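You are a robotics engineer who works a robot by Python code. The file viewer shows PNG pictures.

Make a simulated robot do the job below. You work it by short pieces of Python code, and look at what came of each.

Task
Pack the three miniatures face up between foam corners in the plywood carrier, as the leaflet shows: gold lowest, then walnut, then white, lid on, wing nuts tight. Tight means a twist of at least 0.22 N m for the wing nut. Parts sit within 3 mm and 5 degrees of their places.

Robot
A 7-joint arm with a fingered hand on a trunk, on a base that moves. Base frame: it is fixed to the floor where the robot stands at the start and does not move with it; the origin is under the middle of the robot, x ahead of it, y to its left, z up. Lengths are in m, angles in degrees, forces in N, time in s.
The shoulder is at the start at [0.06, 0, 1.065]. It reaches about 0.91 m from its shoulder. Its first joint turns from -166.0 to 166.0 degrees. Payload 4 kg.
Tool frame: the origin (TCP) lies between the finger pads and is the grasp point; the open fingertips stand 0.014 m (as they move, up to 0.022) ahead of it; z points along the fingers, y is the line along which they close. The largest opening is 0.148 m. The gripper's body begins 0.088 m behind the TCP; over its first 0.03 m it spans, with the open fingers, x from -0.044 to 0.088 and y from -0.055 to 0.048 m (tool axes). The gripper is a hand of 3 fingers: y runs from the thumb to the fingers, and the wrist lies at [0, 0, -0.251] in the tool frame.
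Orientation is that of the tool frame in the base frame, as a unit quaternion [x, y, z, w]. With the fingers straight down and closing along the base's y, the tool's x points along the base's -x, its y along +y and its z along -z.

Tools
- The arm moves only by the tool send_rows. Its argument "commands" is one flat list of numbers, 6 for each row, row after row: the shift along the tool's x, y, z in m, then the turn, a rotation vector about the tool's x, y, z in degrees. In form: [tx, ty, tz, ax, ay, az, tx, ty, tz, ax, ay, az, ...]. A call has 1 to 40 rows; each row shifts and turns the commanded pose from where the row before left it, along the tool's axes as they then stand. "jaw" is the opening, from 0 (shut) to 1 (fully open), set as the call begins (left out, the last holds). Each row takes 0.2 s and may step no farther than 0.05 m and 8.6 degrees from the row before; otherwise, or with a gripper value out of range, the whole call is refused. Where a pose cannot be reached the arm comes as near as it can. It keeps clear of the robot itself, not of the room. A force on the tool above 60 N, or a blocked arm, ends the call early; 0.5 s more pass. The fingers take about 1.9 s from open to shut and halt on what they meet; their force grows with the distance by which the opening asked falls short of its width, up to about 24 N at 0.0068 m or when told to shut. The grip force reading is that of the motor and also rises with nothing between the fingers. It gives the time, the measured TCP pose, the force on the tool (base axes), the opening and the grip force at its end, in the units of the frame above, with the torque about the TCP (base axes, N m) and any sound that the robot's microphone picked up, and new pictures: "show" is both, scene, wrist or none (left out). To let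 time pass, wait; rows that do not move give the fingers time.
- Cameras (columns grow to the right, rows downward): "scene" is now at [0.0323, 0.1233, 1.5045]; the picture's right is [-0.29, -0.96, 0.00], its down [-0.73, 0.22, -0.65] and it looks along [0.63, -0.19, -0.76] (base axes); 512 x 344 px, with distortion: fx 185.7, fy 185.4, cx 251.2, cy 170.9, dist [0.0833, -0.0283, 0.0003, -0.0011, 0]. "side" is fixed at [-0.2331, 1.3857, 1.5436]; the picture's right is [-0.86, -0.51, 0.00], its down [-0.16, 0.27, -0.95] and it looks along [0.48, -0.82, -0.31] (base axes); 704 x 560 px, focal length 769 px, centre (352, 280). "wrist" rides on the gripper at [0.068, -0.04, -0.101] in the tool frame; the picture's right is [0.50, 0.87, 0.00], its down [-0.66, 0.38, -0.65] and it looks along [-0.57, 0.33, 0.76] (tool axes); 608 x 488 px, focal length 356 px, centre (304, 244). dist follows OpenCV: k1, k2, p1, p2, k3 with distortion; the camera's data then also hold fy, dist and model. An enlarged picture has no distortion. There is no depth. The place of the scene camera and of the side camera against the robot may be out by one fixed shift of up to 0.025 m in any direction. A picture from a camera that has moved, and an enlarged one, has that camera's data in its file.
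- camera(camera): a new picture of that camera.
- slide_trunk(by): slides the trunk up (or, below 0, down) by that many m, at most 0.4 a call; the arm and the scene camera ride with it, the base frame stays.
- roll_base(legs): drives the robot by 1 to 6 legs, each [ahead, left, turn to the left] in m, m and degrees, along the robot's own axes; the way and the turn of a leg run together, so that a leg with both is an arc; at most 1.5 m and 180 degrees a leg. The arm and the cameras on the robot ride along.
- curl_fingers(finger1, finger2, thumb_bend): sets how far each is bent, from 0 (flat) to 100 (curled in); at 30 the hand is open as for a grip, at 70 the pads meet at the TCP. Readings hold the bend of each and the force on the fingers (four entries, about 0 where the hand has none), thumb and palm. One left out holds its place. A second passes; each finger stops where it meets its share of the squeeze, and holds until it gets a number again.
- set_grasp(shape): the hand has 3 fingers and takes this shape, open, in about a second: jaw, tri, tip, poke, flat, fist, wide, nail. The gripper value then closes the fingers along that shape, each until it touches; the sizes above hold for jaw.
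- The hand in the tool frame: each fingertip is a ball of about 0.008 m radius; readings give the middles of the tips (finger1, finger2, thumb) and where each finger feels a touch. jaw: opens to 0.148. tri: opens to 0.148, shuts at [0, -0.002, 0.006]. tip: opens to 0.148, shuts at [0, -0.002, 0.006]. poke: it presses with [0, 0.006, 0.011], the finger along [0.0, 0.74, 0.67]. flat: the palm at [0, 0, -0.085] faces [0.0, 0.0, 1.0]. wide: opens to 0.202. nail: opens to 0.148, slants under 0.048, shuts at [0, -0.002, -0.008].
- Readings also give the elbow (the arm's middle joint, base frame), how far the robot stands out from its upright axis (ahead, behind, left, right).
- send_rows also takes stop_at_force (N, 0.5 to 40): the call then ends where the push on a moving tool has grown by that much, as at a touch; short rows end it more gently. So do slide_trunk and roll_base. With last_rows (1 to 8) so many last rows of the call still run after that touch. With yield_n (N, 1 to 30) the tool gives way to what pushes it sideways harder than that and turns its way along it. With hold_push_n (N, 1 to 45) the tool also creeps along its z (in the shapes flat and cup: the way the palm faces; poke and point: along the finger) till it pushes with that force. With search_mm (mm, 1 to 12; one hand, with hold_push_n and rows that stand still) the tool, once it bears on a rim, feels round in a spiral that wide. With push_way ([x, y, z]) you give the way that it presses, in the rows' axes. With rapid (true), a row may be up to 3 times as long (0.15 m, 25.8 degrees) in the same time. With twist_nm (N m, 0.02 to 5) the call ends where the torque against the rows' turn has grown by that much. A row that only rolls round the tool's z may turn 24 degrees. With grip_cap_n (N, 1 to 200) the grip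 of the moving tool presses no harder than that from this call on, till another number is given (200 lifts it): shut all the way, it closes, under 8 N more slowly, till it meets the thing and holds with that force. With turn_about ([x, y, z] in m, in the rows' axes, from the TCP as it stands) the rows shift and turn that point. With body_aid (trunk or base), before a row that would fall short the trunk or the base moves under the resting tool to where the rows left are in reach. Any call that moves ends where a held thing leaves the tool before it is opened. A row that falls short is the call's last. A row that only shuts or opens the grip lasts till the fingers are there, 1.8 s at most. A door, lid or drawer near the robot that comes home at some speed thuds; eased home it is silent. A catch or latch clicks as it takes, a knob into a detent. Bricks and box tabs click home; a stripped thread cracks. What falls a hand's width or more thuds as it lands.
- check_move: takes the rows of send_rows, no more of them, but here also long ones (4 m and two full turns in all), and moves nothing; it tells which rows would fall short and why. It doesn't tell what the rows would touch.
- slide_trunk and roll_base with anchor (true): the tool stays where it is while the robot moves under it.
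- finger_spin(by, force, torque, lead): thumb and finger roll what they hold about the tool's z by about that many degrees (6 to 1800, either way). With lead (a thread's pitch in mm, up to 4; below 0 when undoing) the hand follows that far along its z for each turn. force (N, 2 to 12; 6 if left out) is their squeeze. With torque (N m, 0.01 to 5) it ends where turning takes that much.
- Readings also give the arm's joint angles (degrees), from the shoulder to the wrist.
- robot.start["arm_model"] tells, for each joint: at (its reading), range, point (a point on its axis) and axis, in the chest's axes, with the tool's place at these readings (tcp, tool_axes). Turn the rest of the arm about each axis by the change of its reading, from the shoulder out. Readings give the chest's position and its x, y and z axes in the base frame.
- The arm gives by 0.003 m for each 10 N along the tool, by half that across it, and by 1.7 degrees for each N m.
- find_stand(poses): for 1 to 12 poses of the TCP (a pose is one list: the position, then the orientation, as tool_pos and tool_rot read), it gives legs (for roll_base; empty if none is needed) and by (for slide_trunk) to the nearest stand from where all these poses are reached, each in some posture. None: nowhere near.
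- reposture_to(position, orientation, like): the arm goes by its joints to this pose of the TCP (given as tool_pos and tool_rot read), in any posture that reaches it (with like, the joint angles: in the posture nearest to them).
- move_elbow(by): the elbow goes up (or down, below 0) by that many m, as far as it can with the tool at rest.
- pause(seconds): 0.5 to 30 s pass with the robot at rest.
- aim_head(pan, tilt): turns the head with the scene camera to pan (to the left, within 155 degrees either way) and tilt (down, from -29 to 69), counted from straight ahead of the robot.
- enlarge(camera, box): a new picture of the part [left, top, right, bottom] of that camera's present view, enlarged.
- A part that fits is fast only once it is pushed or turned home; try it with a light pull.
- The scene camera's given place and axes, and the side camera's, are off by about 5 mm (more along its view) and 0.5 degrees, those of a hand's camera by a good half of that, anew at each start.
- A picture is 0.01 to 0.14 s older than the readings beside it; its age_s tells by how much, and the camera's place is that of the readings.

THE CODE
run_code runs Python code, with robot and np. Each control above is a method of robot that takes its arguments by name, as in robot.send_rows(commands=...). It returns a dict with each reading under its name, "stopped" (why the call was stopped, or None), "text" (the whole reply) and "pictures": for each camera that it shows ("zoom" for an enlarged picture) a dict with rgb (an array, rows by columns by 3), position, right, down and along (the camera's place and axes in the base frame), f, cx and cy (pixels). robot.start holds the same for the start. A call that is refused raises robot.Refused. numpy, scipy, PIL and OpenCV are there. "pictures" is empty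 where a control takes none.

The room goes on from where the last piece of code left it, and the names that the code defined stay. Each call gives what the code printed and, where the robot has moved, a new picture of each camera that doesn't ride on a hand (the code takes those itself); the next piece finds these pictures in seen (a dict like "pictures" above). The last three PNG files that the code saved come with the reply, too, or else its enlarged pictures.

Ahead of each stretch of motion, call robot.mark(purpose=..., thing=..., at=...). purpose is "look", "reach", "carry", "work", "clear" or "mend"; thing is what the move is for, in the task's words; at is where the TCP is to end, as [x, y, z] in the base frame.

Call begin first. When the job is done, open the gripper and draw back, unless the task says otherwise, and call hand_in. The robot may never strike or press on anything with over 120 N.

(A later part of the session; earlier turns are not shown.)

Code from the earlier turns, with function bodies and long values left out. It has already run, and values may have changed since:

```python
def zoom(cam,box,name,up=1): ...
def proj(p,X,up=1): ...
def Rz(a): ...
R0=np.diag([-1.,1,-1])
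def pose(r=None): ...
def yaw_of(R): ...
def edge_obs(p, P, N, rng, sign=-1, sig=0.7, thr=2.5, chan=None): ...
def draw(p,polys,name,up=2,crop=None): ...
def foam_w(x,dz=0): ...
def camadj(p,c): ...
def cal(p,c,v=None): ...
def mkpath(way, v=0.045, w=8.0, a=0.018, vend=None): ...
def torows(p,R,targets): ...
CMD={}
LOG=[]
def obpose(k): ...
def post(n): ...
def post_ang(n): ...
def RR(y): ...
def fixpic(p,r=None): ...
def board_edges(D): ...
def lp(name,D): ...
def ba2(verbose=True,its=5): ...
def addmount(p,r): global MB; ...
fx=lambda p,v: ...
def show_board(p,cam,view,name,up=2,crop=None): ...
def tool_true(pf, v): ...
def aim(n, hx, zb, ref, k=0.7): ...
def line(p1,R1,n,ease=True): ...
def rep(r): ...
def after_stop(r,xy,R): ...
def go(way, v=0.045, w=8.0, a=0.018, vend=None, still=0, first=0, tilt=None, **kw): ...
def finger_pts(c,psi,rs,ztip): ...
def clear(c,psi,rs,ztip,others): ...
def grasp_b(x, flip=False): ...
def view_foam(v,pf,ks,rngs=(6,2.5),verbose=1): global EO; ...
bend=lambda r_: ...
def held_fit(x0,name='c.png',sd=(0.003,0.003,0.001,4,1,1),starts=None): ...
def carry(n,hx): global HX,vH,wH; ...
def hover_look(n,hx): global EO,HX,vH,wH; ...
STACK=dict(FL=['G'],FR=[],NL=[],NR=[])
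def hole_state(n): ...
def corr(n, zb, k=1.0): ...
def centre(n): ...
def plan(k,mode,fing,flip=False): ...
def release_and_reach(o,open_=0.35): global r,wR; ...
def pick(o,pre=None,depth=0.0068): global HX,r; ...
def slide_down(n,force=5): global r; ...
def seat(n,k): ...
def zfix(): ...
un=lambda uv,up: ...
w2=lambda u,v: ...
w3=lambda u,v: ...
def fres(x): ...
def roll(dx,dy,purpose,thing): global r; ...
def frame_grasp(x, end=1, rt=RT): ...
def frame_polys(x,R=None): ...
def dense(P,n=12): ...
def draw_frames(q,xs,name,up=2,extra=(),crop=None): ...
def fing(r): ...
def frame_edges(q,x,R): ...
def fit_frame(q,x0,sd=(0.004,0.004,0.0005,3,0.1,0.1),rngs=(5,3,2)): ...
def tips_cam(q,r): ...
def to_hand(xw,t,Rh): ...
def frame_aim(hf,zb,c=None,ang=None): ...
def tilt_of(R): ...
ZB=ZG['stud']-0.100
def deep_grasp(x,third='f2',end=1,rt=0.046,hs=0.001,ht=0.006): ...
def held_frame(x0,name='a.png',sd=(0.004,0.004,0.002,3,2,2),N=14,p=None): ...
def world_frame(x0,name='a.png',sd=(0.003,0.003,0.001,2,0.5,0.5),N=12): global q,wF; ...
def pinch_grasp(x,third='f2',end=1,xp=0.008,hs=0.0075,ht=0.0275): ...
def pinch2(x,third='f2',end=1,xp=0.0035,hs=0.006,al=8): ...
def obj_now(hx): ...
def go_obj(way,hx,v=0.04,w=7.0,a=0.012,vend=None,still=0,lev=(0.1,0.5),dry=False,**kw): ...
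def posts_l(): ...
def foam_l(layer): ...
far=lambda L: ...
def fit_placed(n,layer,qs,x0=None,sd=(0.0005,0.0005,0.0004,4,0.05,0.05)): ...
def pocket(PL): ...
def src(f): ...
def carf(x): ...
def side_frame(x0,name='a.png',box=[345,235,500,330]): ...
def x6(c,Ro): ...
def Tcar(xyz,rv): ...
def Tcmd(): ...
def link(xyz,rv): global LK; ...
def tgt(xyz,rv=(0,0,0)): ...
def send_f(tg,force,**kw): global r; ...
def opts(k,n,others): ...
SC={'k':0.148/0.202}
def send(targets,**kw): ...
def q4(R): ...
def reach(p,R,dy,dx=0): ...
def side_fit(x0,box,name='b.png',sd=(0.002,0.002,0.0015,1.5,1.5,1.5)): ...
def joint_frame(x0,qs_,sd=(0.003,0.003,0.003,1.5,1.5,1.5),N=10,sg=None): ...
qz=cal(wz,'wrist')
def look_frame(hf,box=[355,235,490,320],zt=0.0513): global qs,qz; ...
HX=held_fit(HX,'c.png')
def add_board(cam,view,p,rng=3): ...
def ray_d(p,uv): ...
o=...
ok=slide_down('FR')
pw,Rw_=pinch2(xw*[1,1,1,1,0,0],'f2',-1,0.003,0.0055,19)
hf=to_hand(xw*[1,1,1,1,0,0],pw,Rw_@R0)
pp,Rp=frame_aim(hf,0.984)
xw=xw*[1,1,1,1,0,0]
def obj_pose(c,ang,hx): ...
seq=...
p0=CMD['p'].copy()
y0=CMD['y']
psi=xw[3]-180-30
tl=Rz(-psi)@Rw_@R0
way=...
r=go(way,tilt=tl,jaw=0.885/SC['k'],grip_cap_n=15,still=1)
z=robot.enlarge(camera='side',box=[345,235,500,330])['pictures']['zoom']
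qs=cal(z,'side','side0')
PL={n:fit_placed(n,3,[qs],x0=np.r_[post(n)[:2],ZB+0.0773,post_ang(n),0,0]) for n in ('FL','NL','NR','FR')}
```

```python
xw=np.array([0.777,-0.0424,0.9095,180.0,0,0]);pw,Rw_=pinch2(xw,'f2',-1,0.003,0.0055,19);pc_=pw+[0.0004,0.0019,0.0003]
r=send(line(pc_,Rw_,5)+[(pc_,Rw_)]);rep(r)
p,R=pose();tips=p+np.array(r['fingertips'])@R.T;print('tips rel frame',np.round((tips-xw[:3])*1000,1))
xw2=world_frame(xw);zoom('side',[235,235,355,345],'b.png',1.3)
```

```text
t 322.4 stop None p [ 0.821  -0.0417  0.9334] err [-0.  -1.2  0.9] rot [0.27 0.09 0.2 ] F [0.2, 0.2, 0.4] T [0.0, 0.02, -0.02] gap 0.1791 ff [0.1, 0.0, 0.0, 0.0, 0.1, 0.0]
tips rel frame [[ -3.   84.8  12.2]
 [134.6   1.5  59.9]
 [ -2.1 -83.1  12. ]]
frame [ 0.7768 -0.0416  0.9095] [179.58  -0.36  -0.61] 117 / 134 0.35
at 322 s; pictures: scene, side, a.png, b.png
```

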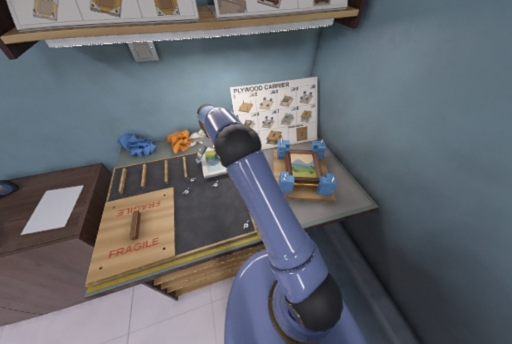

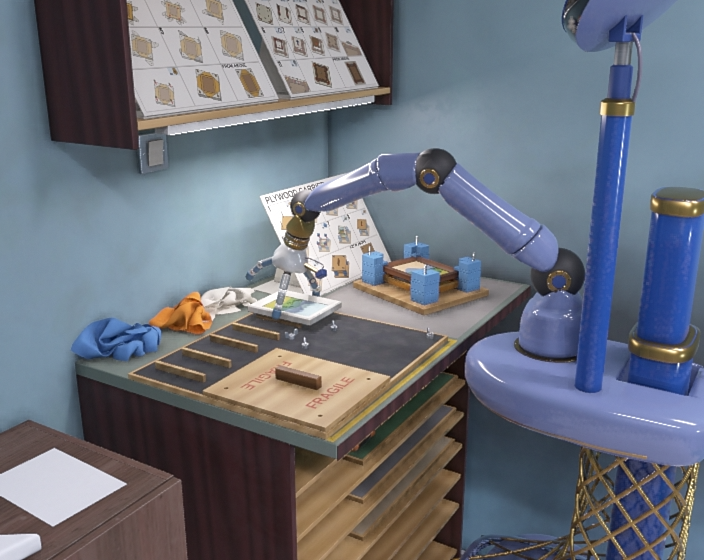

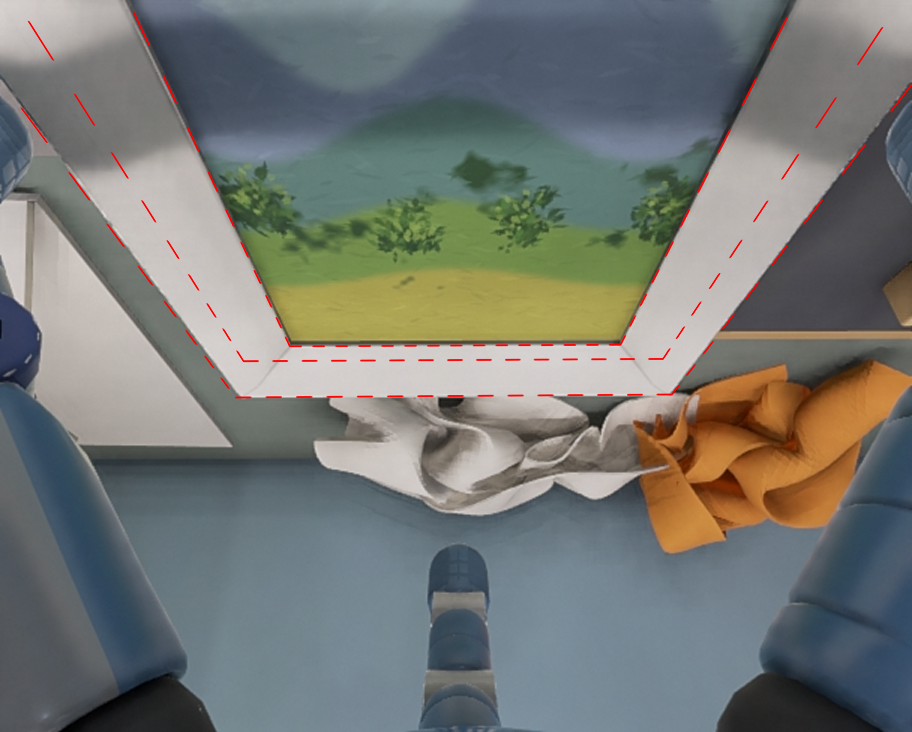

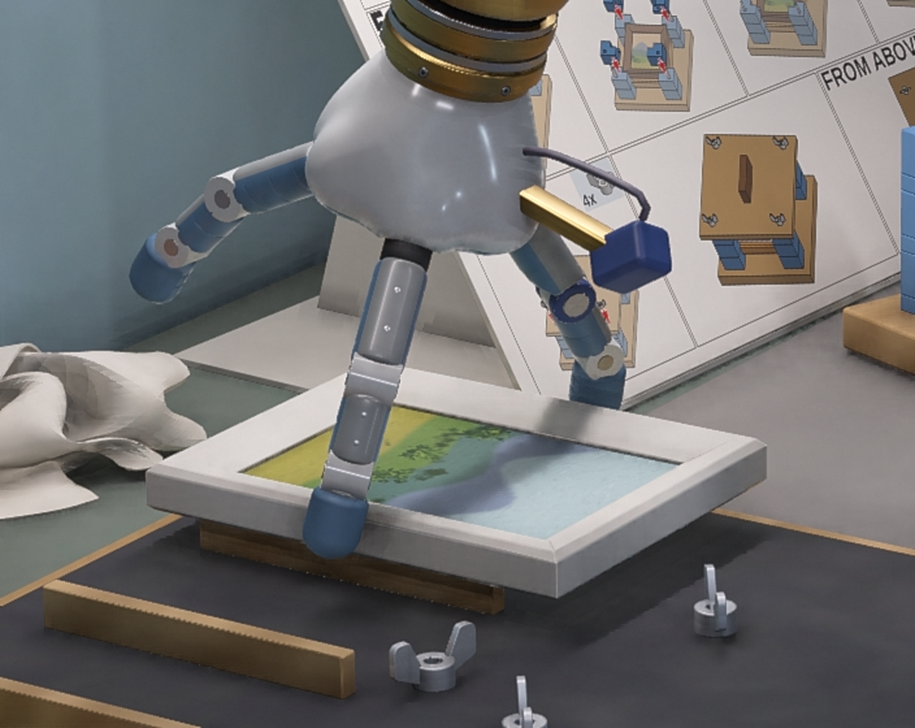

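```python
pc_=CMD['p']+[0.0003,0,-0.0013]
r=send([(pc_,CMD['R'])]*10,jaw=0.0,grip_cap_n=15);fing(r)
for i in range(4):
    if min(r['finger forces'][0],r['finger forces'][4])>16: break
    r=send([(pc_,CMD['R'])]*6);fing(r)
rep(r)
p,R=pose();tips=p+np.array(r['fingertips'])@R.T;print('tips rel frame',np.round((tips-xw[:3])*1000,1),r['gripper_force'])
sh=(tips[0]+tips[2])/2-xw[:3];xs=side_fit(xw+[sh[0]-0.0015,sh[1],0.0003,0,0,0],[235,235,355,345])
HW0=to_hand(xs,p,R@R0);print(HW0);HW=held_frame(HW0)
T_=[p+R@np.array(t) for t in (r['touch'][0],r['touch'][2])];print('touch in frame',[np.round(RR(xs).T@(t-xs[:3])*1000,1) for t in T_])
```

```text
bend [23.0, 39.0, 24.0] r [0.0894, 0.0643, 0.0925] [[0.0773, 0.0449, 0.0006], [-0.0556, 0.0323, 0.0058], [-0.0001, -0.0925, 0.0003]] ff [0.6, 0.0, 0.0, 0.1, 0.1, 0.0] [[0.0744, 0.0378, -0.0055], None, None]
bend [23.0, 52.0, 31.0] r [0.0894, 0.0416, 0.0914] [[0.0773, 0.0449, 0.0006], [-0.0361, 0.0206, 0.0058], [0.0001, -0.0914, 0.0]] ff [0.6, 0.0, 0.0, 0.0, 0.2, 0.0] [[0.0737, 0.0381, -0.0053], None, None]
bend [23.0, 67.0, 32.0] r [0.0894, 0.0124, 0.0914] [[0.0773, 0.0449, 0.0006], [-0.0107, 0.0062, 0.0057], [0.0001, -0.0914, 0.0]] ff [0.6, 0.0, 0.0, 0.0, 0.4, 0.0] [[0.0736, 0.0382, -0.0048], None, [0.0039, -0.0827, -0.0056]]
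bend [23.0, 80.0, 36.0] r [0.092, 0.0119, 0.0808] [[0.0758, 0.0521, -0.0004], [0.0104, -0.0057, -0.0043], [-0.0002, -0.0808, 0.0028]] ff [20.3, 0.0, 0.0, 0.0, 21.7, 0.1] [[0.0722, 0.0471, -0.0045], None, [0.0033, -0.0751, -0.0024]]
t 329.7 stop None p [ 0.8228 -0.0421  0.9323] err [ 1.5 -1.6  1.1] rot [0.14 0.11 0.29] F [-0.6, -0.4, 1.3] T [-0.12, 0.03, -0.02] gap 0.0974 ff [20.3, 0.0, 0.0, 0.0, 21.7, 0.1]
tips rel frame [[  7.8  83.2  10.6]
 [ 33.2   0.5  23. ]
 [  9.  -69.9   7. ]] 15.0
side [ 0.7822 -0.0363  0.9104] [179.79   0.68  -0.29] 136 0.44
[  -0.0423   -0.0175   -0.0076 -150.5308   -8.8299   16.3709]
frame in hand [-42.2 -17.1  -9.3] [-150.08   -7.87   15.89] 105 / 137 0.34
touch in frame [array([ -1.6, -71. ,  12.9]), array([-2.2, 69.3, 11.7])]
at 330 s; pictures: scene, side, b.png, a.png
```

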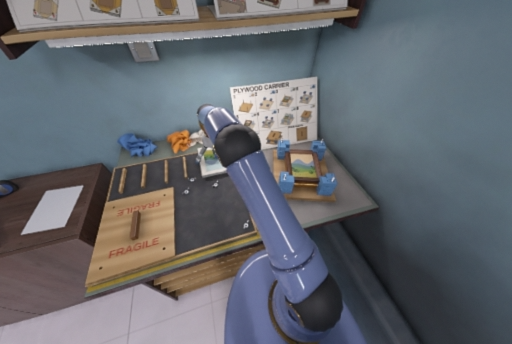

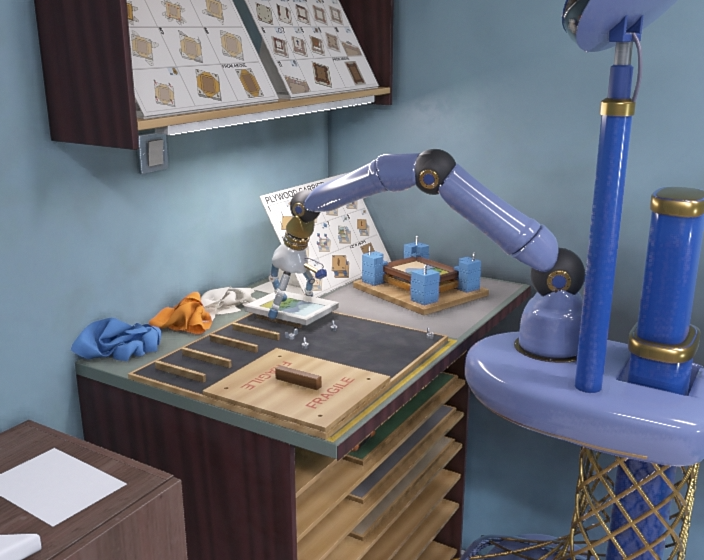

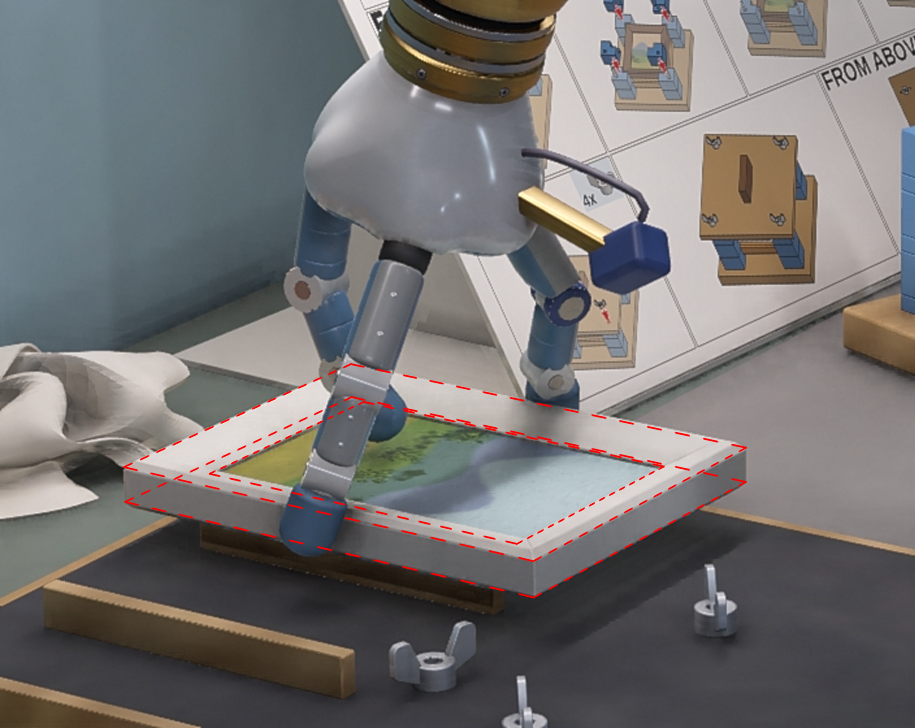

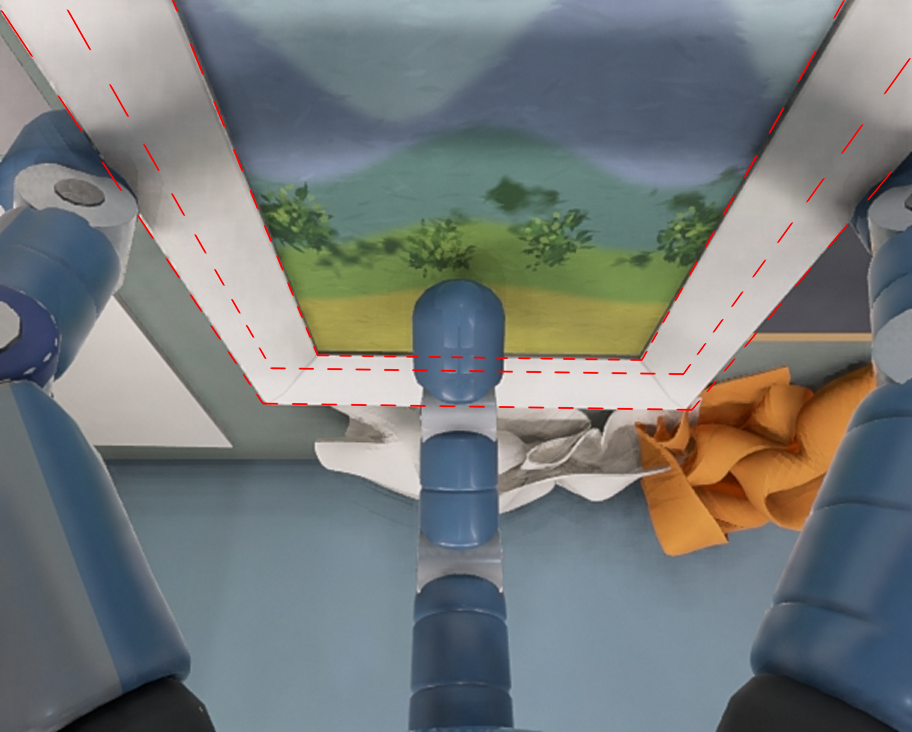

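```python
pp,Rp=frame_aim(HW0,ZB+0.058)
robot.mark(purpose='carry',thing='white miniature',at=[float(v) for v in pp])
r=send(line(CMD['p']+[0,0,0.012],CMD['R'],3)+[(CMD['p']+[0,0,0.012],CMD['R'])]);rep(r);fing(r)
p,R=pose();Rh=R@R0;xs=side_fit(x6(p+Rh@HW0[:3],Rh@RR(HW0)),[235,235,355,345]);HW1=to_hand(xs,p,Rh);print(HW1);HW=held_frame(HW1)
```

```text
t 330.7 stop None p [ 0.8209 -0.0422  0.9433] err [-0.4 -1.7  0.1] rot [ 0.24 -0.02  0.19] F [-0.9, 0.0, -1.5] T [0.01, -0.09, 0.0] gap 0.0975 ff [22.2, 0.0, 0.1, 0.0, 22.1, 0.1]
bend [23.0, 80.0, 36.0] r [0.092, 0.012, 0.0808] [[0.0758, 0.0521, -0.0004], [0.0102, -0.0064, -0.0053], [-0.0002, -0.0808, 0.0028]] ff [22.2, 0.0, 0.1, 0.0, 22.1, 0.1] [[0.0721, 0.0472, -0.0039], None, [0.0026, -0.0745, -0.0024]]
side [ 0.7815 -0.0343  0.9214] [180.16   1.21  -2.16] 129 0.34
[  -0.0424   -0.0154   -0.0079 -150.0515   -7.5994   15.0772]
frame in hand [-41.8 -17.   -9.8] [-150.04   -7.03   14.43] 108 / 138 0.32
at 331 s; pictures: scene, side, b.png, a.png
```

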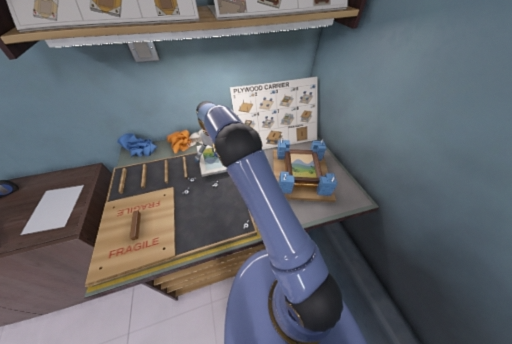

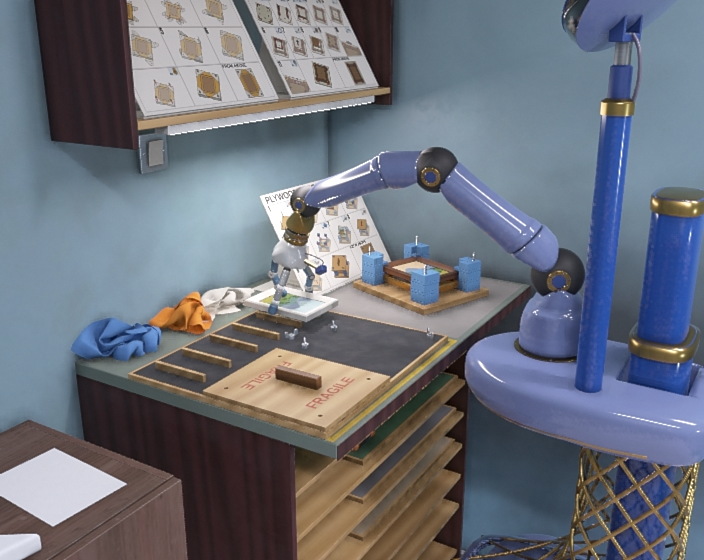

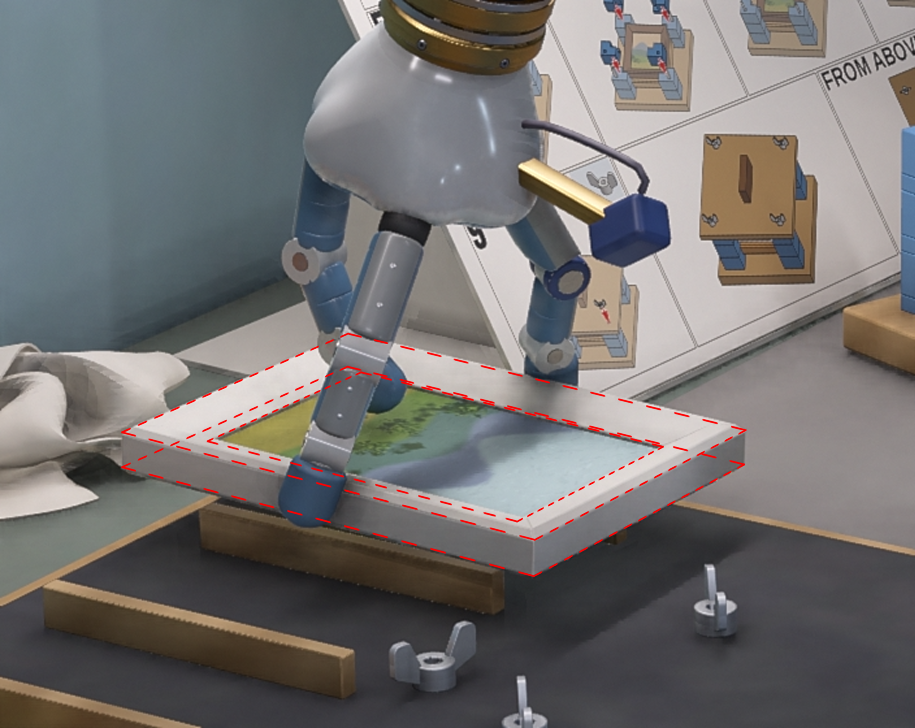

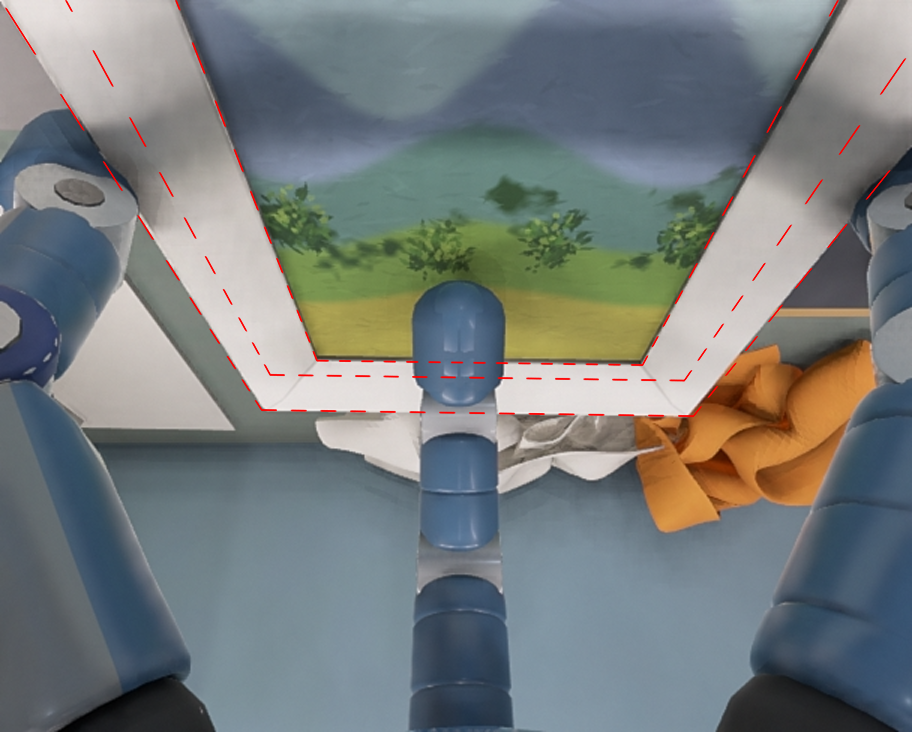

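```python
HW=np.r_[(HW1[:3]*0.6+HW[:3]*0.4),(HW1[3:]+HW[3:])/2];car=obpose('car');Rc=Rz(car[3])
cx,cy=car[:2]+np.array([0.0003,0.0016])
way=[(0.775,-0.034,0.968,176,0.03),(0.665,-0.10,1.032,105,0.08),(cx,cy+0.012,1.032,car[3]+3,0.03),(cx,cy,1.005,car[3],0.01),(cx,cy,0.9865,car[3])]
c,Ro=obj_now(HW);tg=mkpath([(*c,180.1)]+way,0.04,8.0,0.012,0.006);print(len(tg))
C_=np.array([(sx*0.09,sy*0.07,0) for sx in(-1,1) for sy in(-1,1)])
for q_,y in tg:
    P=q_+C_@Rz(y).T;dl=min([0.815+(p_[2]-0.9)*0.55-p_[0] for p_ in P if p_[1]<-0.14]+[1]);L=[np.abs((post(n)-q_)@Rz(y))[:2]-[0.09,0.07] for n in STACK];dp=min(np.maximum(l,0).max() for l in L)
    if dl<0.06 or (q_[2]<1.012 and dp<0.03): print(np.round(q_,3),round(y),round(dl,3),round(dp,3))
go_obj(way,HW,w=8.0,vend=0.006,dry=True)
```

```text
33
[ 0.608 -0.387  0.998] -20 0.153 0.018
[ 0.608 -0.387  0.989] -20 0.148 0.018
[ 0.608 -0.387  0.986] -20 0.146 0.018
33 every row is in reach
fingertips at the last pose, as now bent (base frame): [[0.579, -0.459, 0.994], [0.585, -0.373, 1.009], [0.633, -0.316, 0.993]]
at 331 s; pictures: scene, side
```

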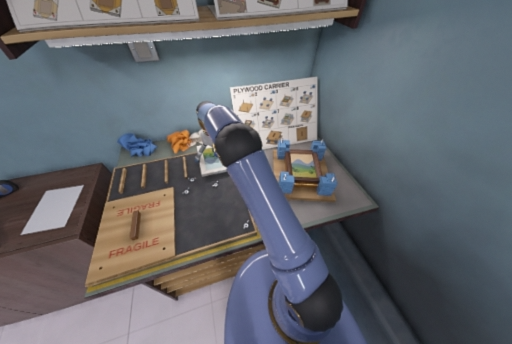

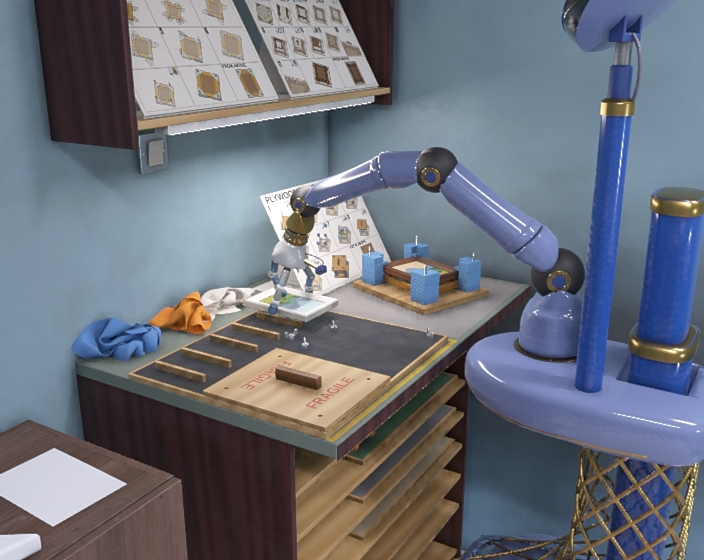

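```python
r=go_obj(way,HW,w=7.5,vend=0.006,still=1);fing(r);print(r['joint angles'])
xj=look_frame(HW,box=[355,222,490,307]);HW2=held_frame(HW,'c.png')
```

```text
t 338.0 stop None p [ 0.5716 -0.3689  1.008 ] err [-0.9 -2.4  0.5] rot [ 0.27 -0.29  0.18] F [0.0, 0.4, -2.3] T [0.05, 0.09, 0.02] gap 0.0965 ff [21.6, 0.0, 0.0, 0.0, 21.5, 0.0]
bend [23.0, 80.0, 37.0] r [0.0904, 0.0115, 0.0814] [[0.0749, 0.0507, 0.0012], [0.0101, -0.0055, -0.0043], [0.0006, -0.0814, 0.0031]] ff [21.6, 0.0, 0.0, 0.0, 21.5, 0.0] [[0.0718, 0.0462, -0.0037], None, [0.003, -0.0767, -0.0025]]
[-9.6, 45.6, -63.1, 80.8, 32.6, 92.2, 86.0]
from readings (array([-0.16, -0.72, 86.62]), array([ 0.35, -0.18,  0.18]))
joint (array([-0.26,  1.39, 85.6 ]), array([ 0.28, -0.4 ,  0.1 ])) 165 / 235
frame in hand [-41.4 -18.9 -11.2] [-149.29   -6.6    13.84] 99 / 138 0.32
at 338 s; pictures: scene, side, a.png, b.png, c.png
```

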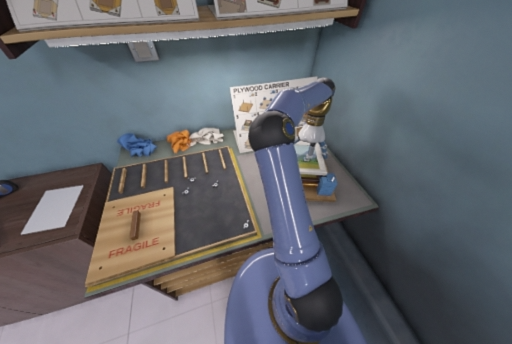

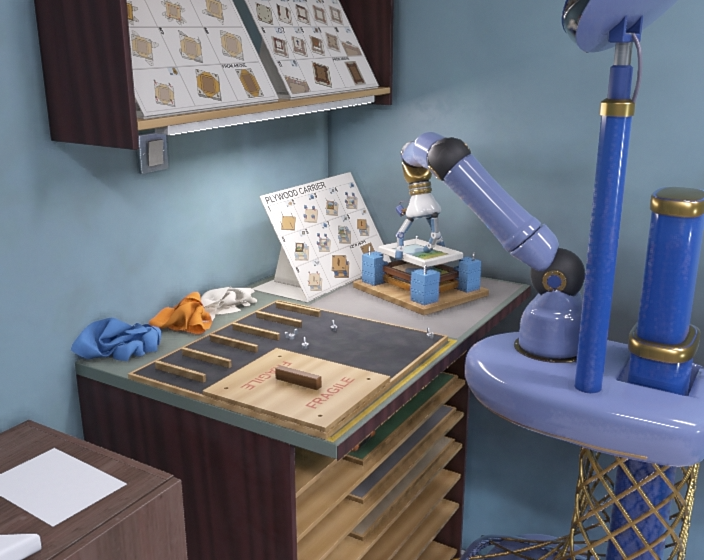

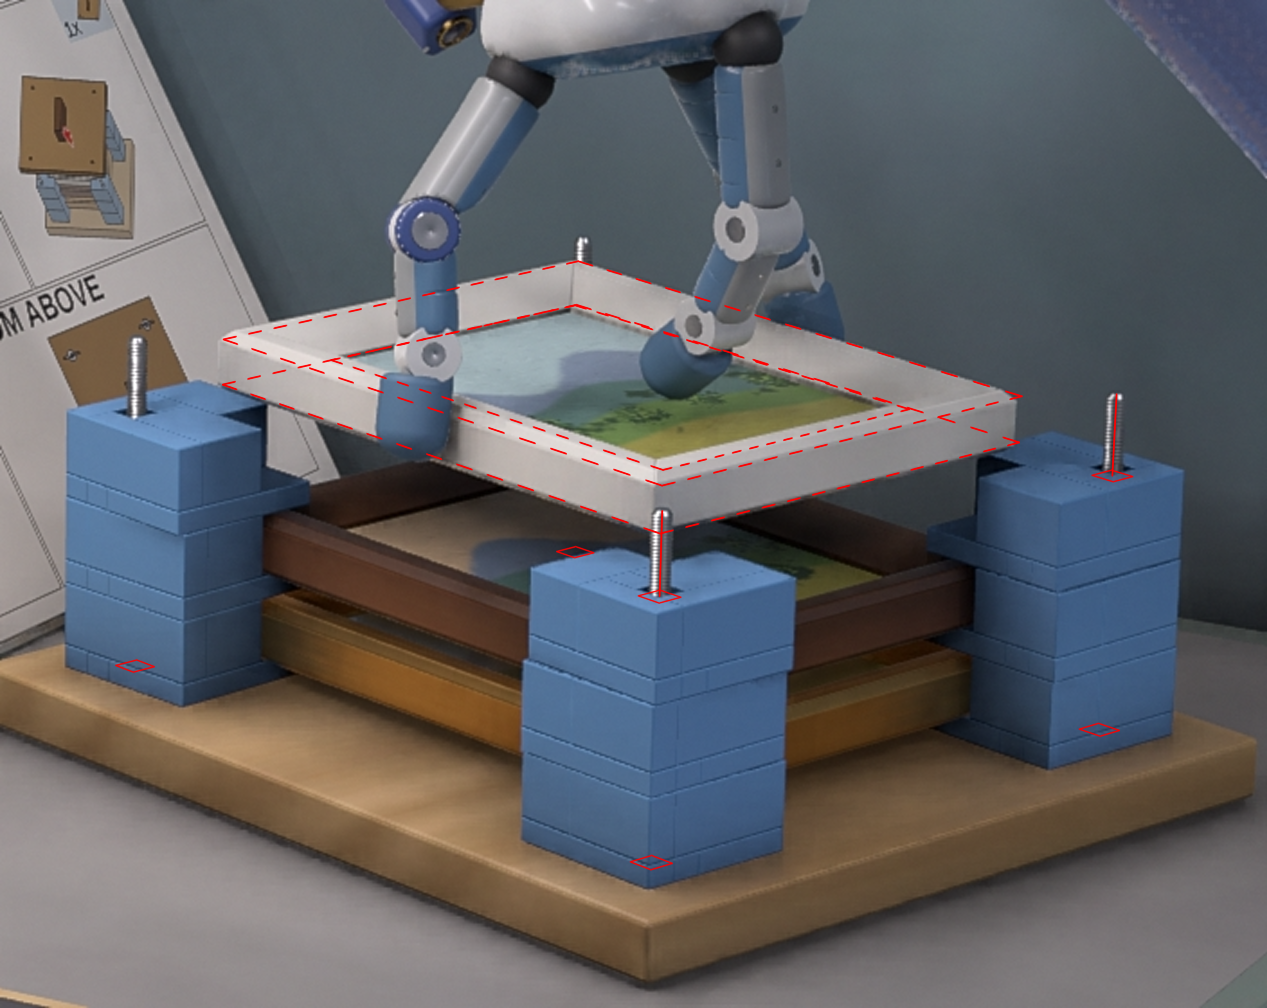

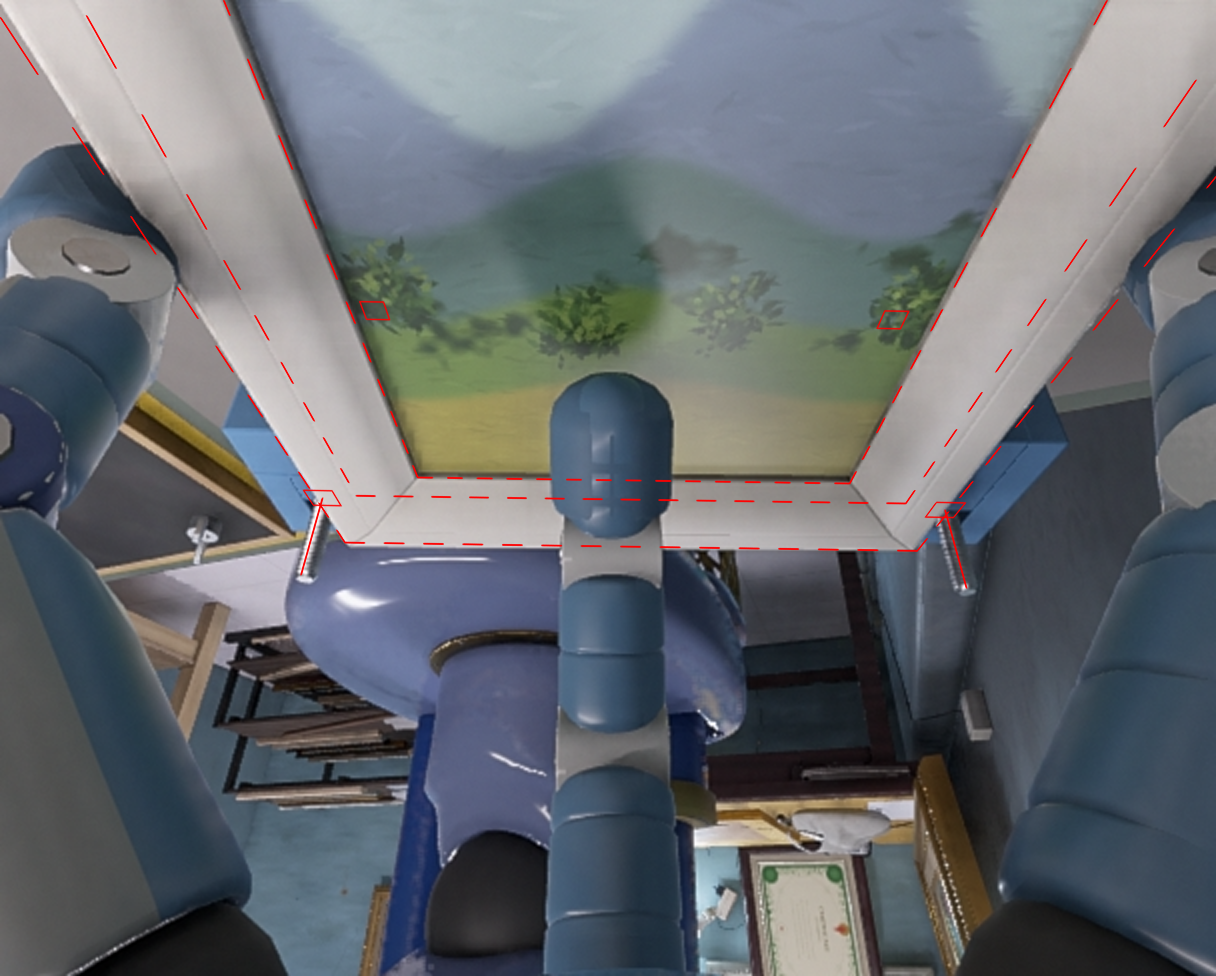

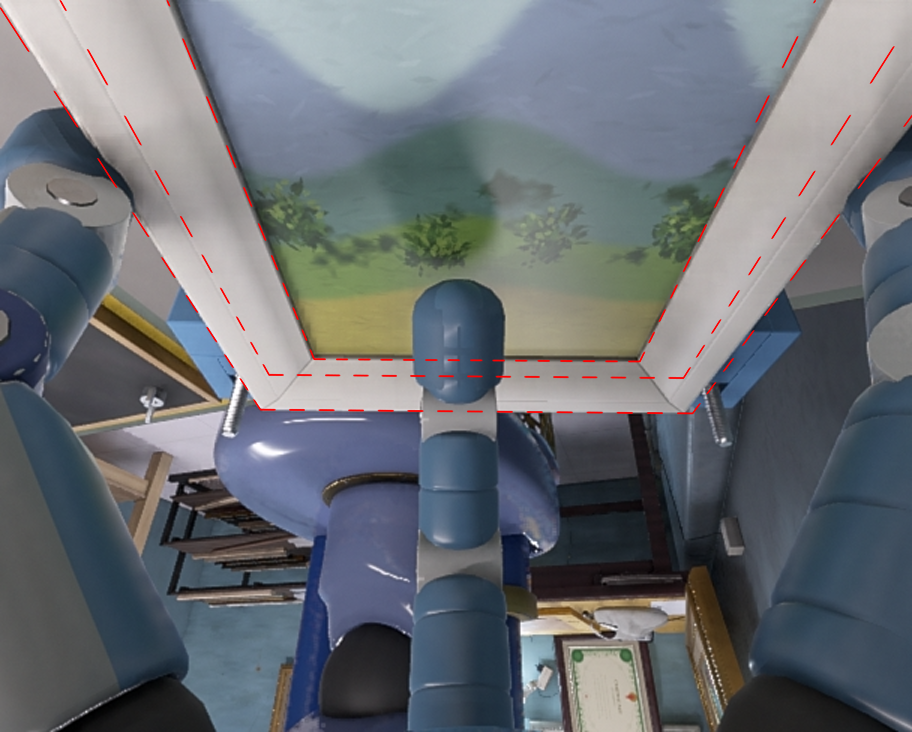

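```python
def refine_view(qz,names):
    # shift and small turn of the wrist camera so that the studs' edges and tips match
    def adj(v): return camadj(qz,np.r_[v[:3],v[3:]])
    O=[]
    for n in names:
        P=post(n);c=qz['position']-P;t=np.cross([0,0,1],c);t/=np.linalg.norm(t)
        for s in(-1,1):
            Ps=np.array([P+s*t*0.0029+[0,0,-h] for h in np.linspace(0.003,0.016,8)]);Ns=np.tile(s*t,(8,1));qq,nn,ok=edge_obs(qz,Ps,Ns,4,sign=0,sig=0.8,thr=3)
            d=((qq-proj(qz,Ps))*nn).sum(1)[ok];mm=np.linalg.norm(c)/qz['f']*1000;print(n,s,np.round(t@Rc,2),'mm outward',np.round(np.median(d)*mm,2),ok.sum())
def vert_edges(q,x):
    R=RR(x);out=[]
    for sx,sy in((1,1),(-1,-1)):
        P=np.array([[sx*0.09,sy*0.07,h] for h in np.linspace(0.002,0.012,10)])@R.T+x[:3];N=np.tile(R@[sx*.707,sy*.707,0],(10,1));qq,nn,ok=edge_obs(q,P,N,6,sign=0,sig=0.9,thr=3)
        d=((qq-proj(q,P))*nn).sum(1)[ok];out.append(np.median(d)*np.linalg.norm(P[0]-q['position'])/q['f']*1000)
    print('outward mm at FL, NR',np.round(out,2))
vert_edges(qs,xj)
zz=fixpic(robot.enlarge(camera='wrist',box=[110,190,530,320])['pictures']['zoom']);qzz=cal(zz,'wrist');refine_view(qzz,('NL','NR'))
PLs=[P for P in (posts_l() if callable(posts_l) else posts_l) if ((np.atleast_2d(P)-qz['position'])@qz['along']).min()>0.03]
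draw_frames(qzz,[(xj,RR(xj))],'a.png',2.5,extra=PLs)
R=RR(xj);E=frame_edges(qz,xj,R);qq,nn,ok=edge_obs(qz,E[:,:3]@R.T+xj[:3],E[:,3:6]@R.T,5,sign=0,sig=0.9,thr=3);d=((qq-proj(qz,E[:,:3]@R.T+xj[:3]))*nn).sum(1)
for key in sorted(set(map(tuple,np.round(E[:,2:5],4)))):
    m=ok&np.all(np.round(E[:,2:5],4)==key,1);print(key,np.round(d[m][::2],1))
```

```text
outward mm at FL, NR [ 1.78 -1.51]
numpy/_core/fromnumeric.py:3860: RuntimeWarning: Mean of empty slice.
  return _methods._mean(a, axis=axis, dtype=dtype,
numpy/_core/_methods.py:144: RuntimeWarning: invalid value encountered in scalar divide
  ret = ret.dtype.type(ret / rcount)
NL -1 [0.43 0.9  0.  ] mm outward nan 0
NL 1 [0.43 0.9  0.  ] mm outward -1.17 7
NR -1 [-0.48  0.88  0.  ] mm outward -0.11 6
NR 1 [-0.48  0.88  0.  ] mm outward -1.18 8
(np.float64(0.0085), np.float64(-1.0), np.float64(-0.0)) [ 0.2  0.3  0.2  0.2  0.1 -0.4 -0.5 -0.4 -0.4 -0.5 -0.7]
(np.float64(0.0085), np.float64(0.0), np.float64(-1.0)) [0.  0.2 0.1 0.  0.2 0.3 0.1 0.3 0.4 0.7 0.8]
(np.float64(0.0085), np.float64(0.0), np.float64(1.0)) [0.5 0.5 0.7 0.6 0.5 0.6 0.8 1.  1.1 1.1 1.2]
(np.float64(0.0135), np.float64(-1.0), np.float64(-0.0)) [ 1.9  1.9  2.   1.8  1.6  1.4 -3.8  1.2  0.9  0.5  0.4  0.4  0.2]
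(np.float64(0.0135), np.float64(0.0), np.float64(-1.0)) [-2.1 -1.8 -1.9 -2.3 -2.1 -2.7 -2.5  3.6]
(np.float64(0.0135), np.float64(0.0), np.float64(1.0)) [-3.6 -2.9 -4.4 -1.2 -1.4 -1.1 -0.7 -0.6 -0.4 -0.2]
at 338 s; pictures: a.png
```

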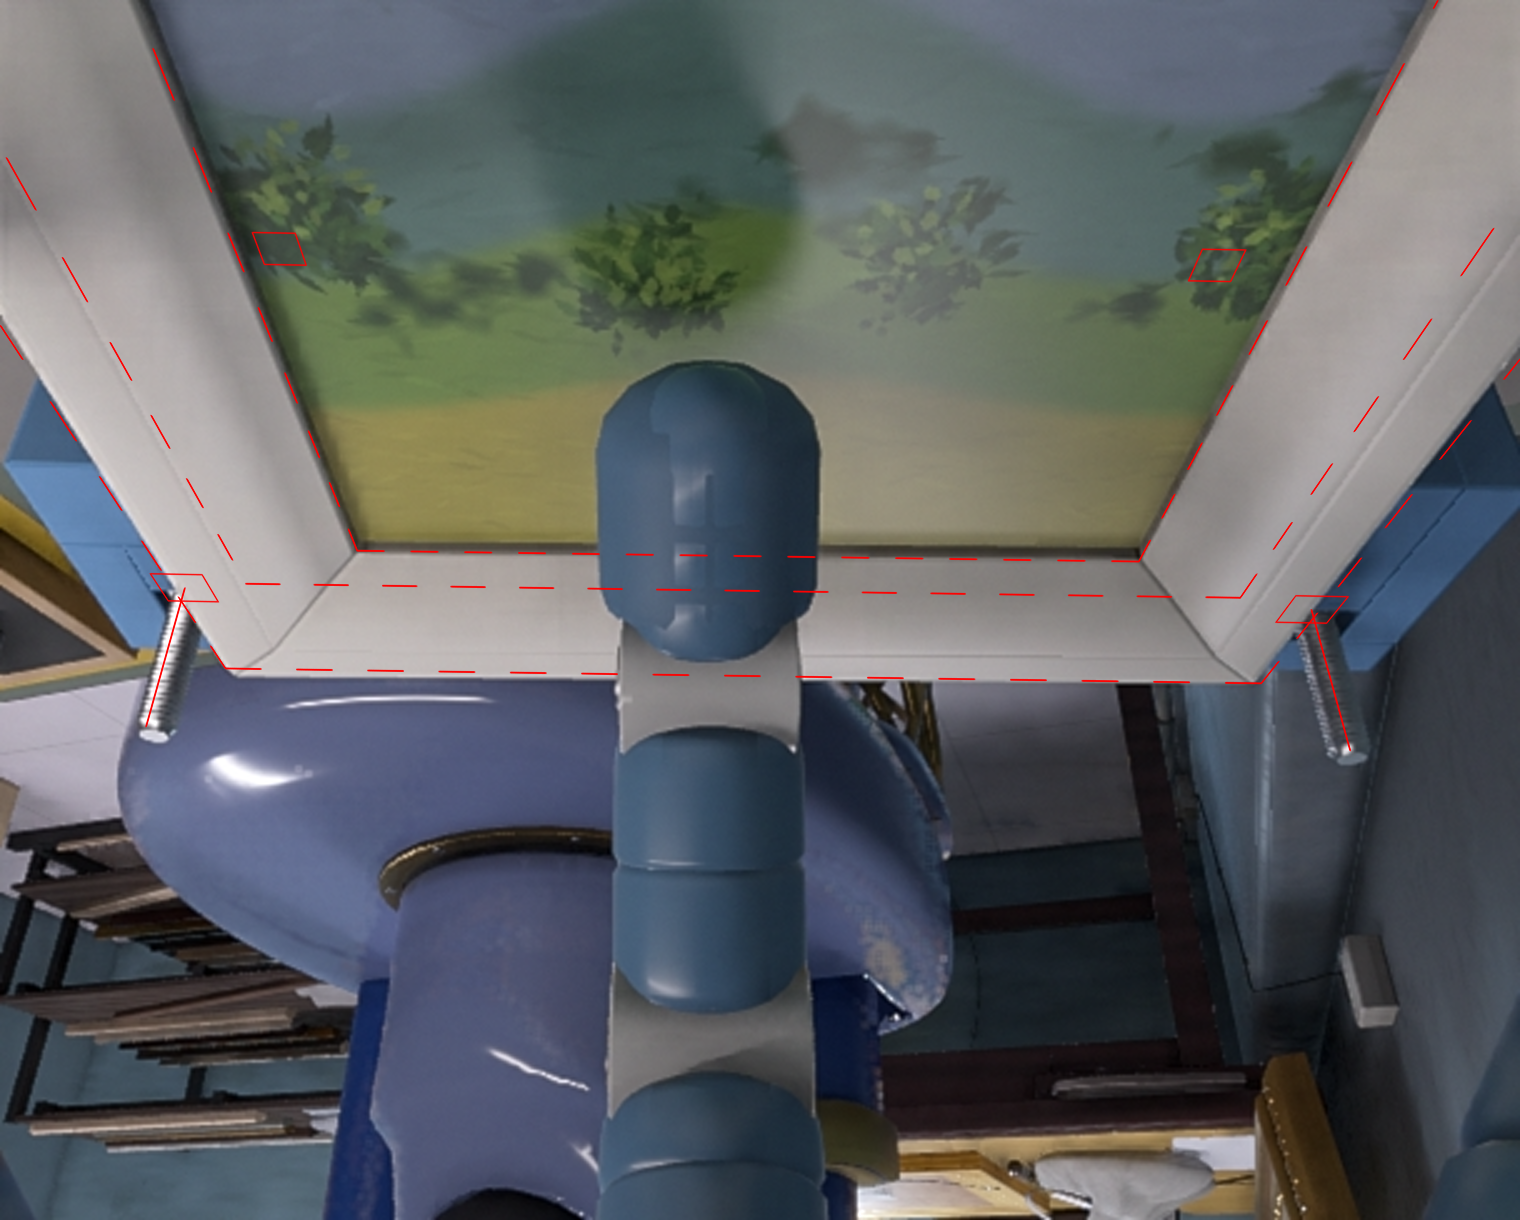

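```python
link((1.6,1.9,85.2),(0.28,-0.4,0.1))
tg=[tgt((1.0,1.1,84),(0.15,-0.2,0.05)),tgt((0.3,0.3,81.5)),tgt((0.3,0.3,79.6))];r=send(tg+tg[-1:]);rep(r)
p,R=pose(LOG[-2][1]);HW=to_hand(x6(Tcar((1.6,1.9,85.2),(0.28,-0.4,0.1))[:3,3],Tcar((1.6,1.9,85.2),(0.28,-0.4,0.1))[:3,:3]),p,R@R0)
p,R=pose();Rh=R@R0;xm=x6(p+Rh@HW[:3],Rh@RR(HW));print('from readings',carf(xm))
z=robot.enlarge(camera='side',box=[355,222,490,307])['pictures']['zoom'];qs=cal(z,'side','side0');vert_edges(qs,xm)
zz=fixpic(robot.enlarge(camera='wrist',box=[110,190,530,320])['pictures']['zoom']);qzz=cal(zz,'wrist')
draw_frames(qzz,[(xm,RR(xm))],'b.png',2.5,extra=PLs);draw_frames(qs,[(xm,RR(xm))],'a.png',1.8,extra=PLs)
```

```text
t 339.0 stop None p [ 0.5705 -0.3691  1.0018] err [-0.4 -1.7 -0.4] rot [ 0.53 -0.17  0.2 ] F [-0.4, -0.7, -0.9] T [0.04, 0.09, 0.0] gap 0.0965 ff [21.5, 0.0, 0.1, 0.0, 21.5, 0.0]
from readings (array([ 0.4 ,  1.24, 78.56]), array([0.23, 0.2 , 0.18]))
outward mm at FL, NR [-1.38  1.32]
at 339 s; pictures: scene, side, b.png, a.png
```

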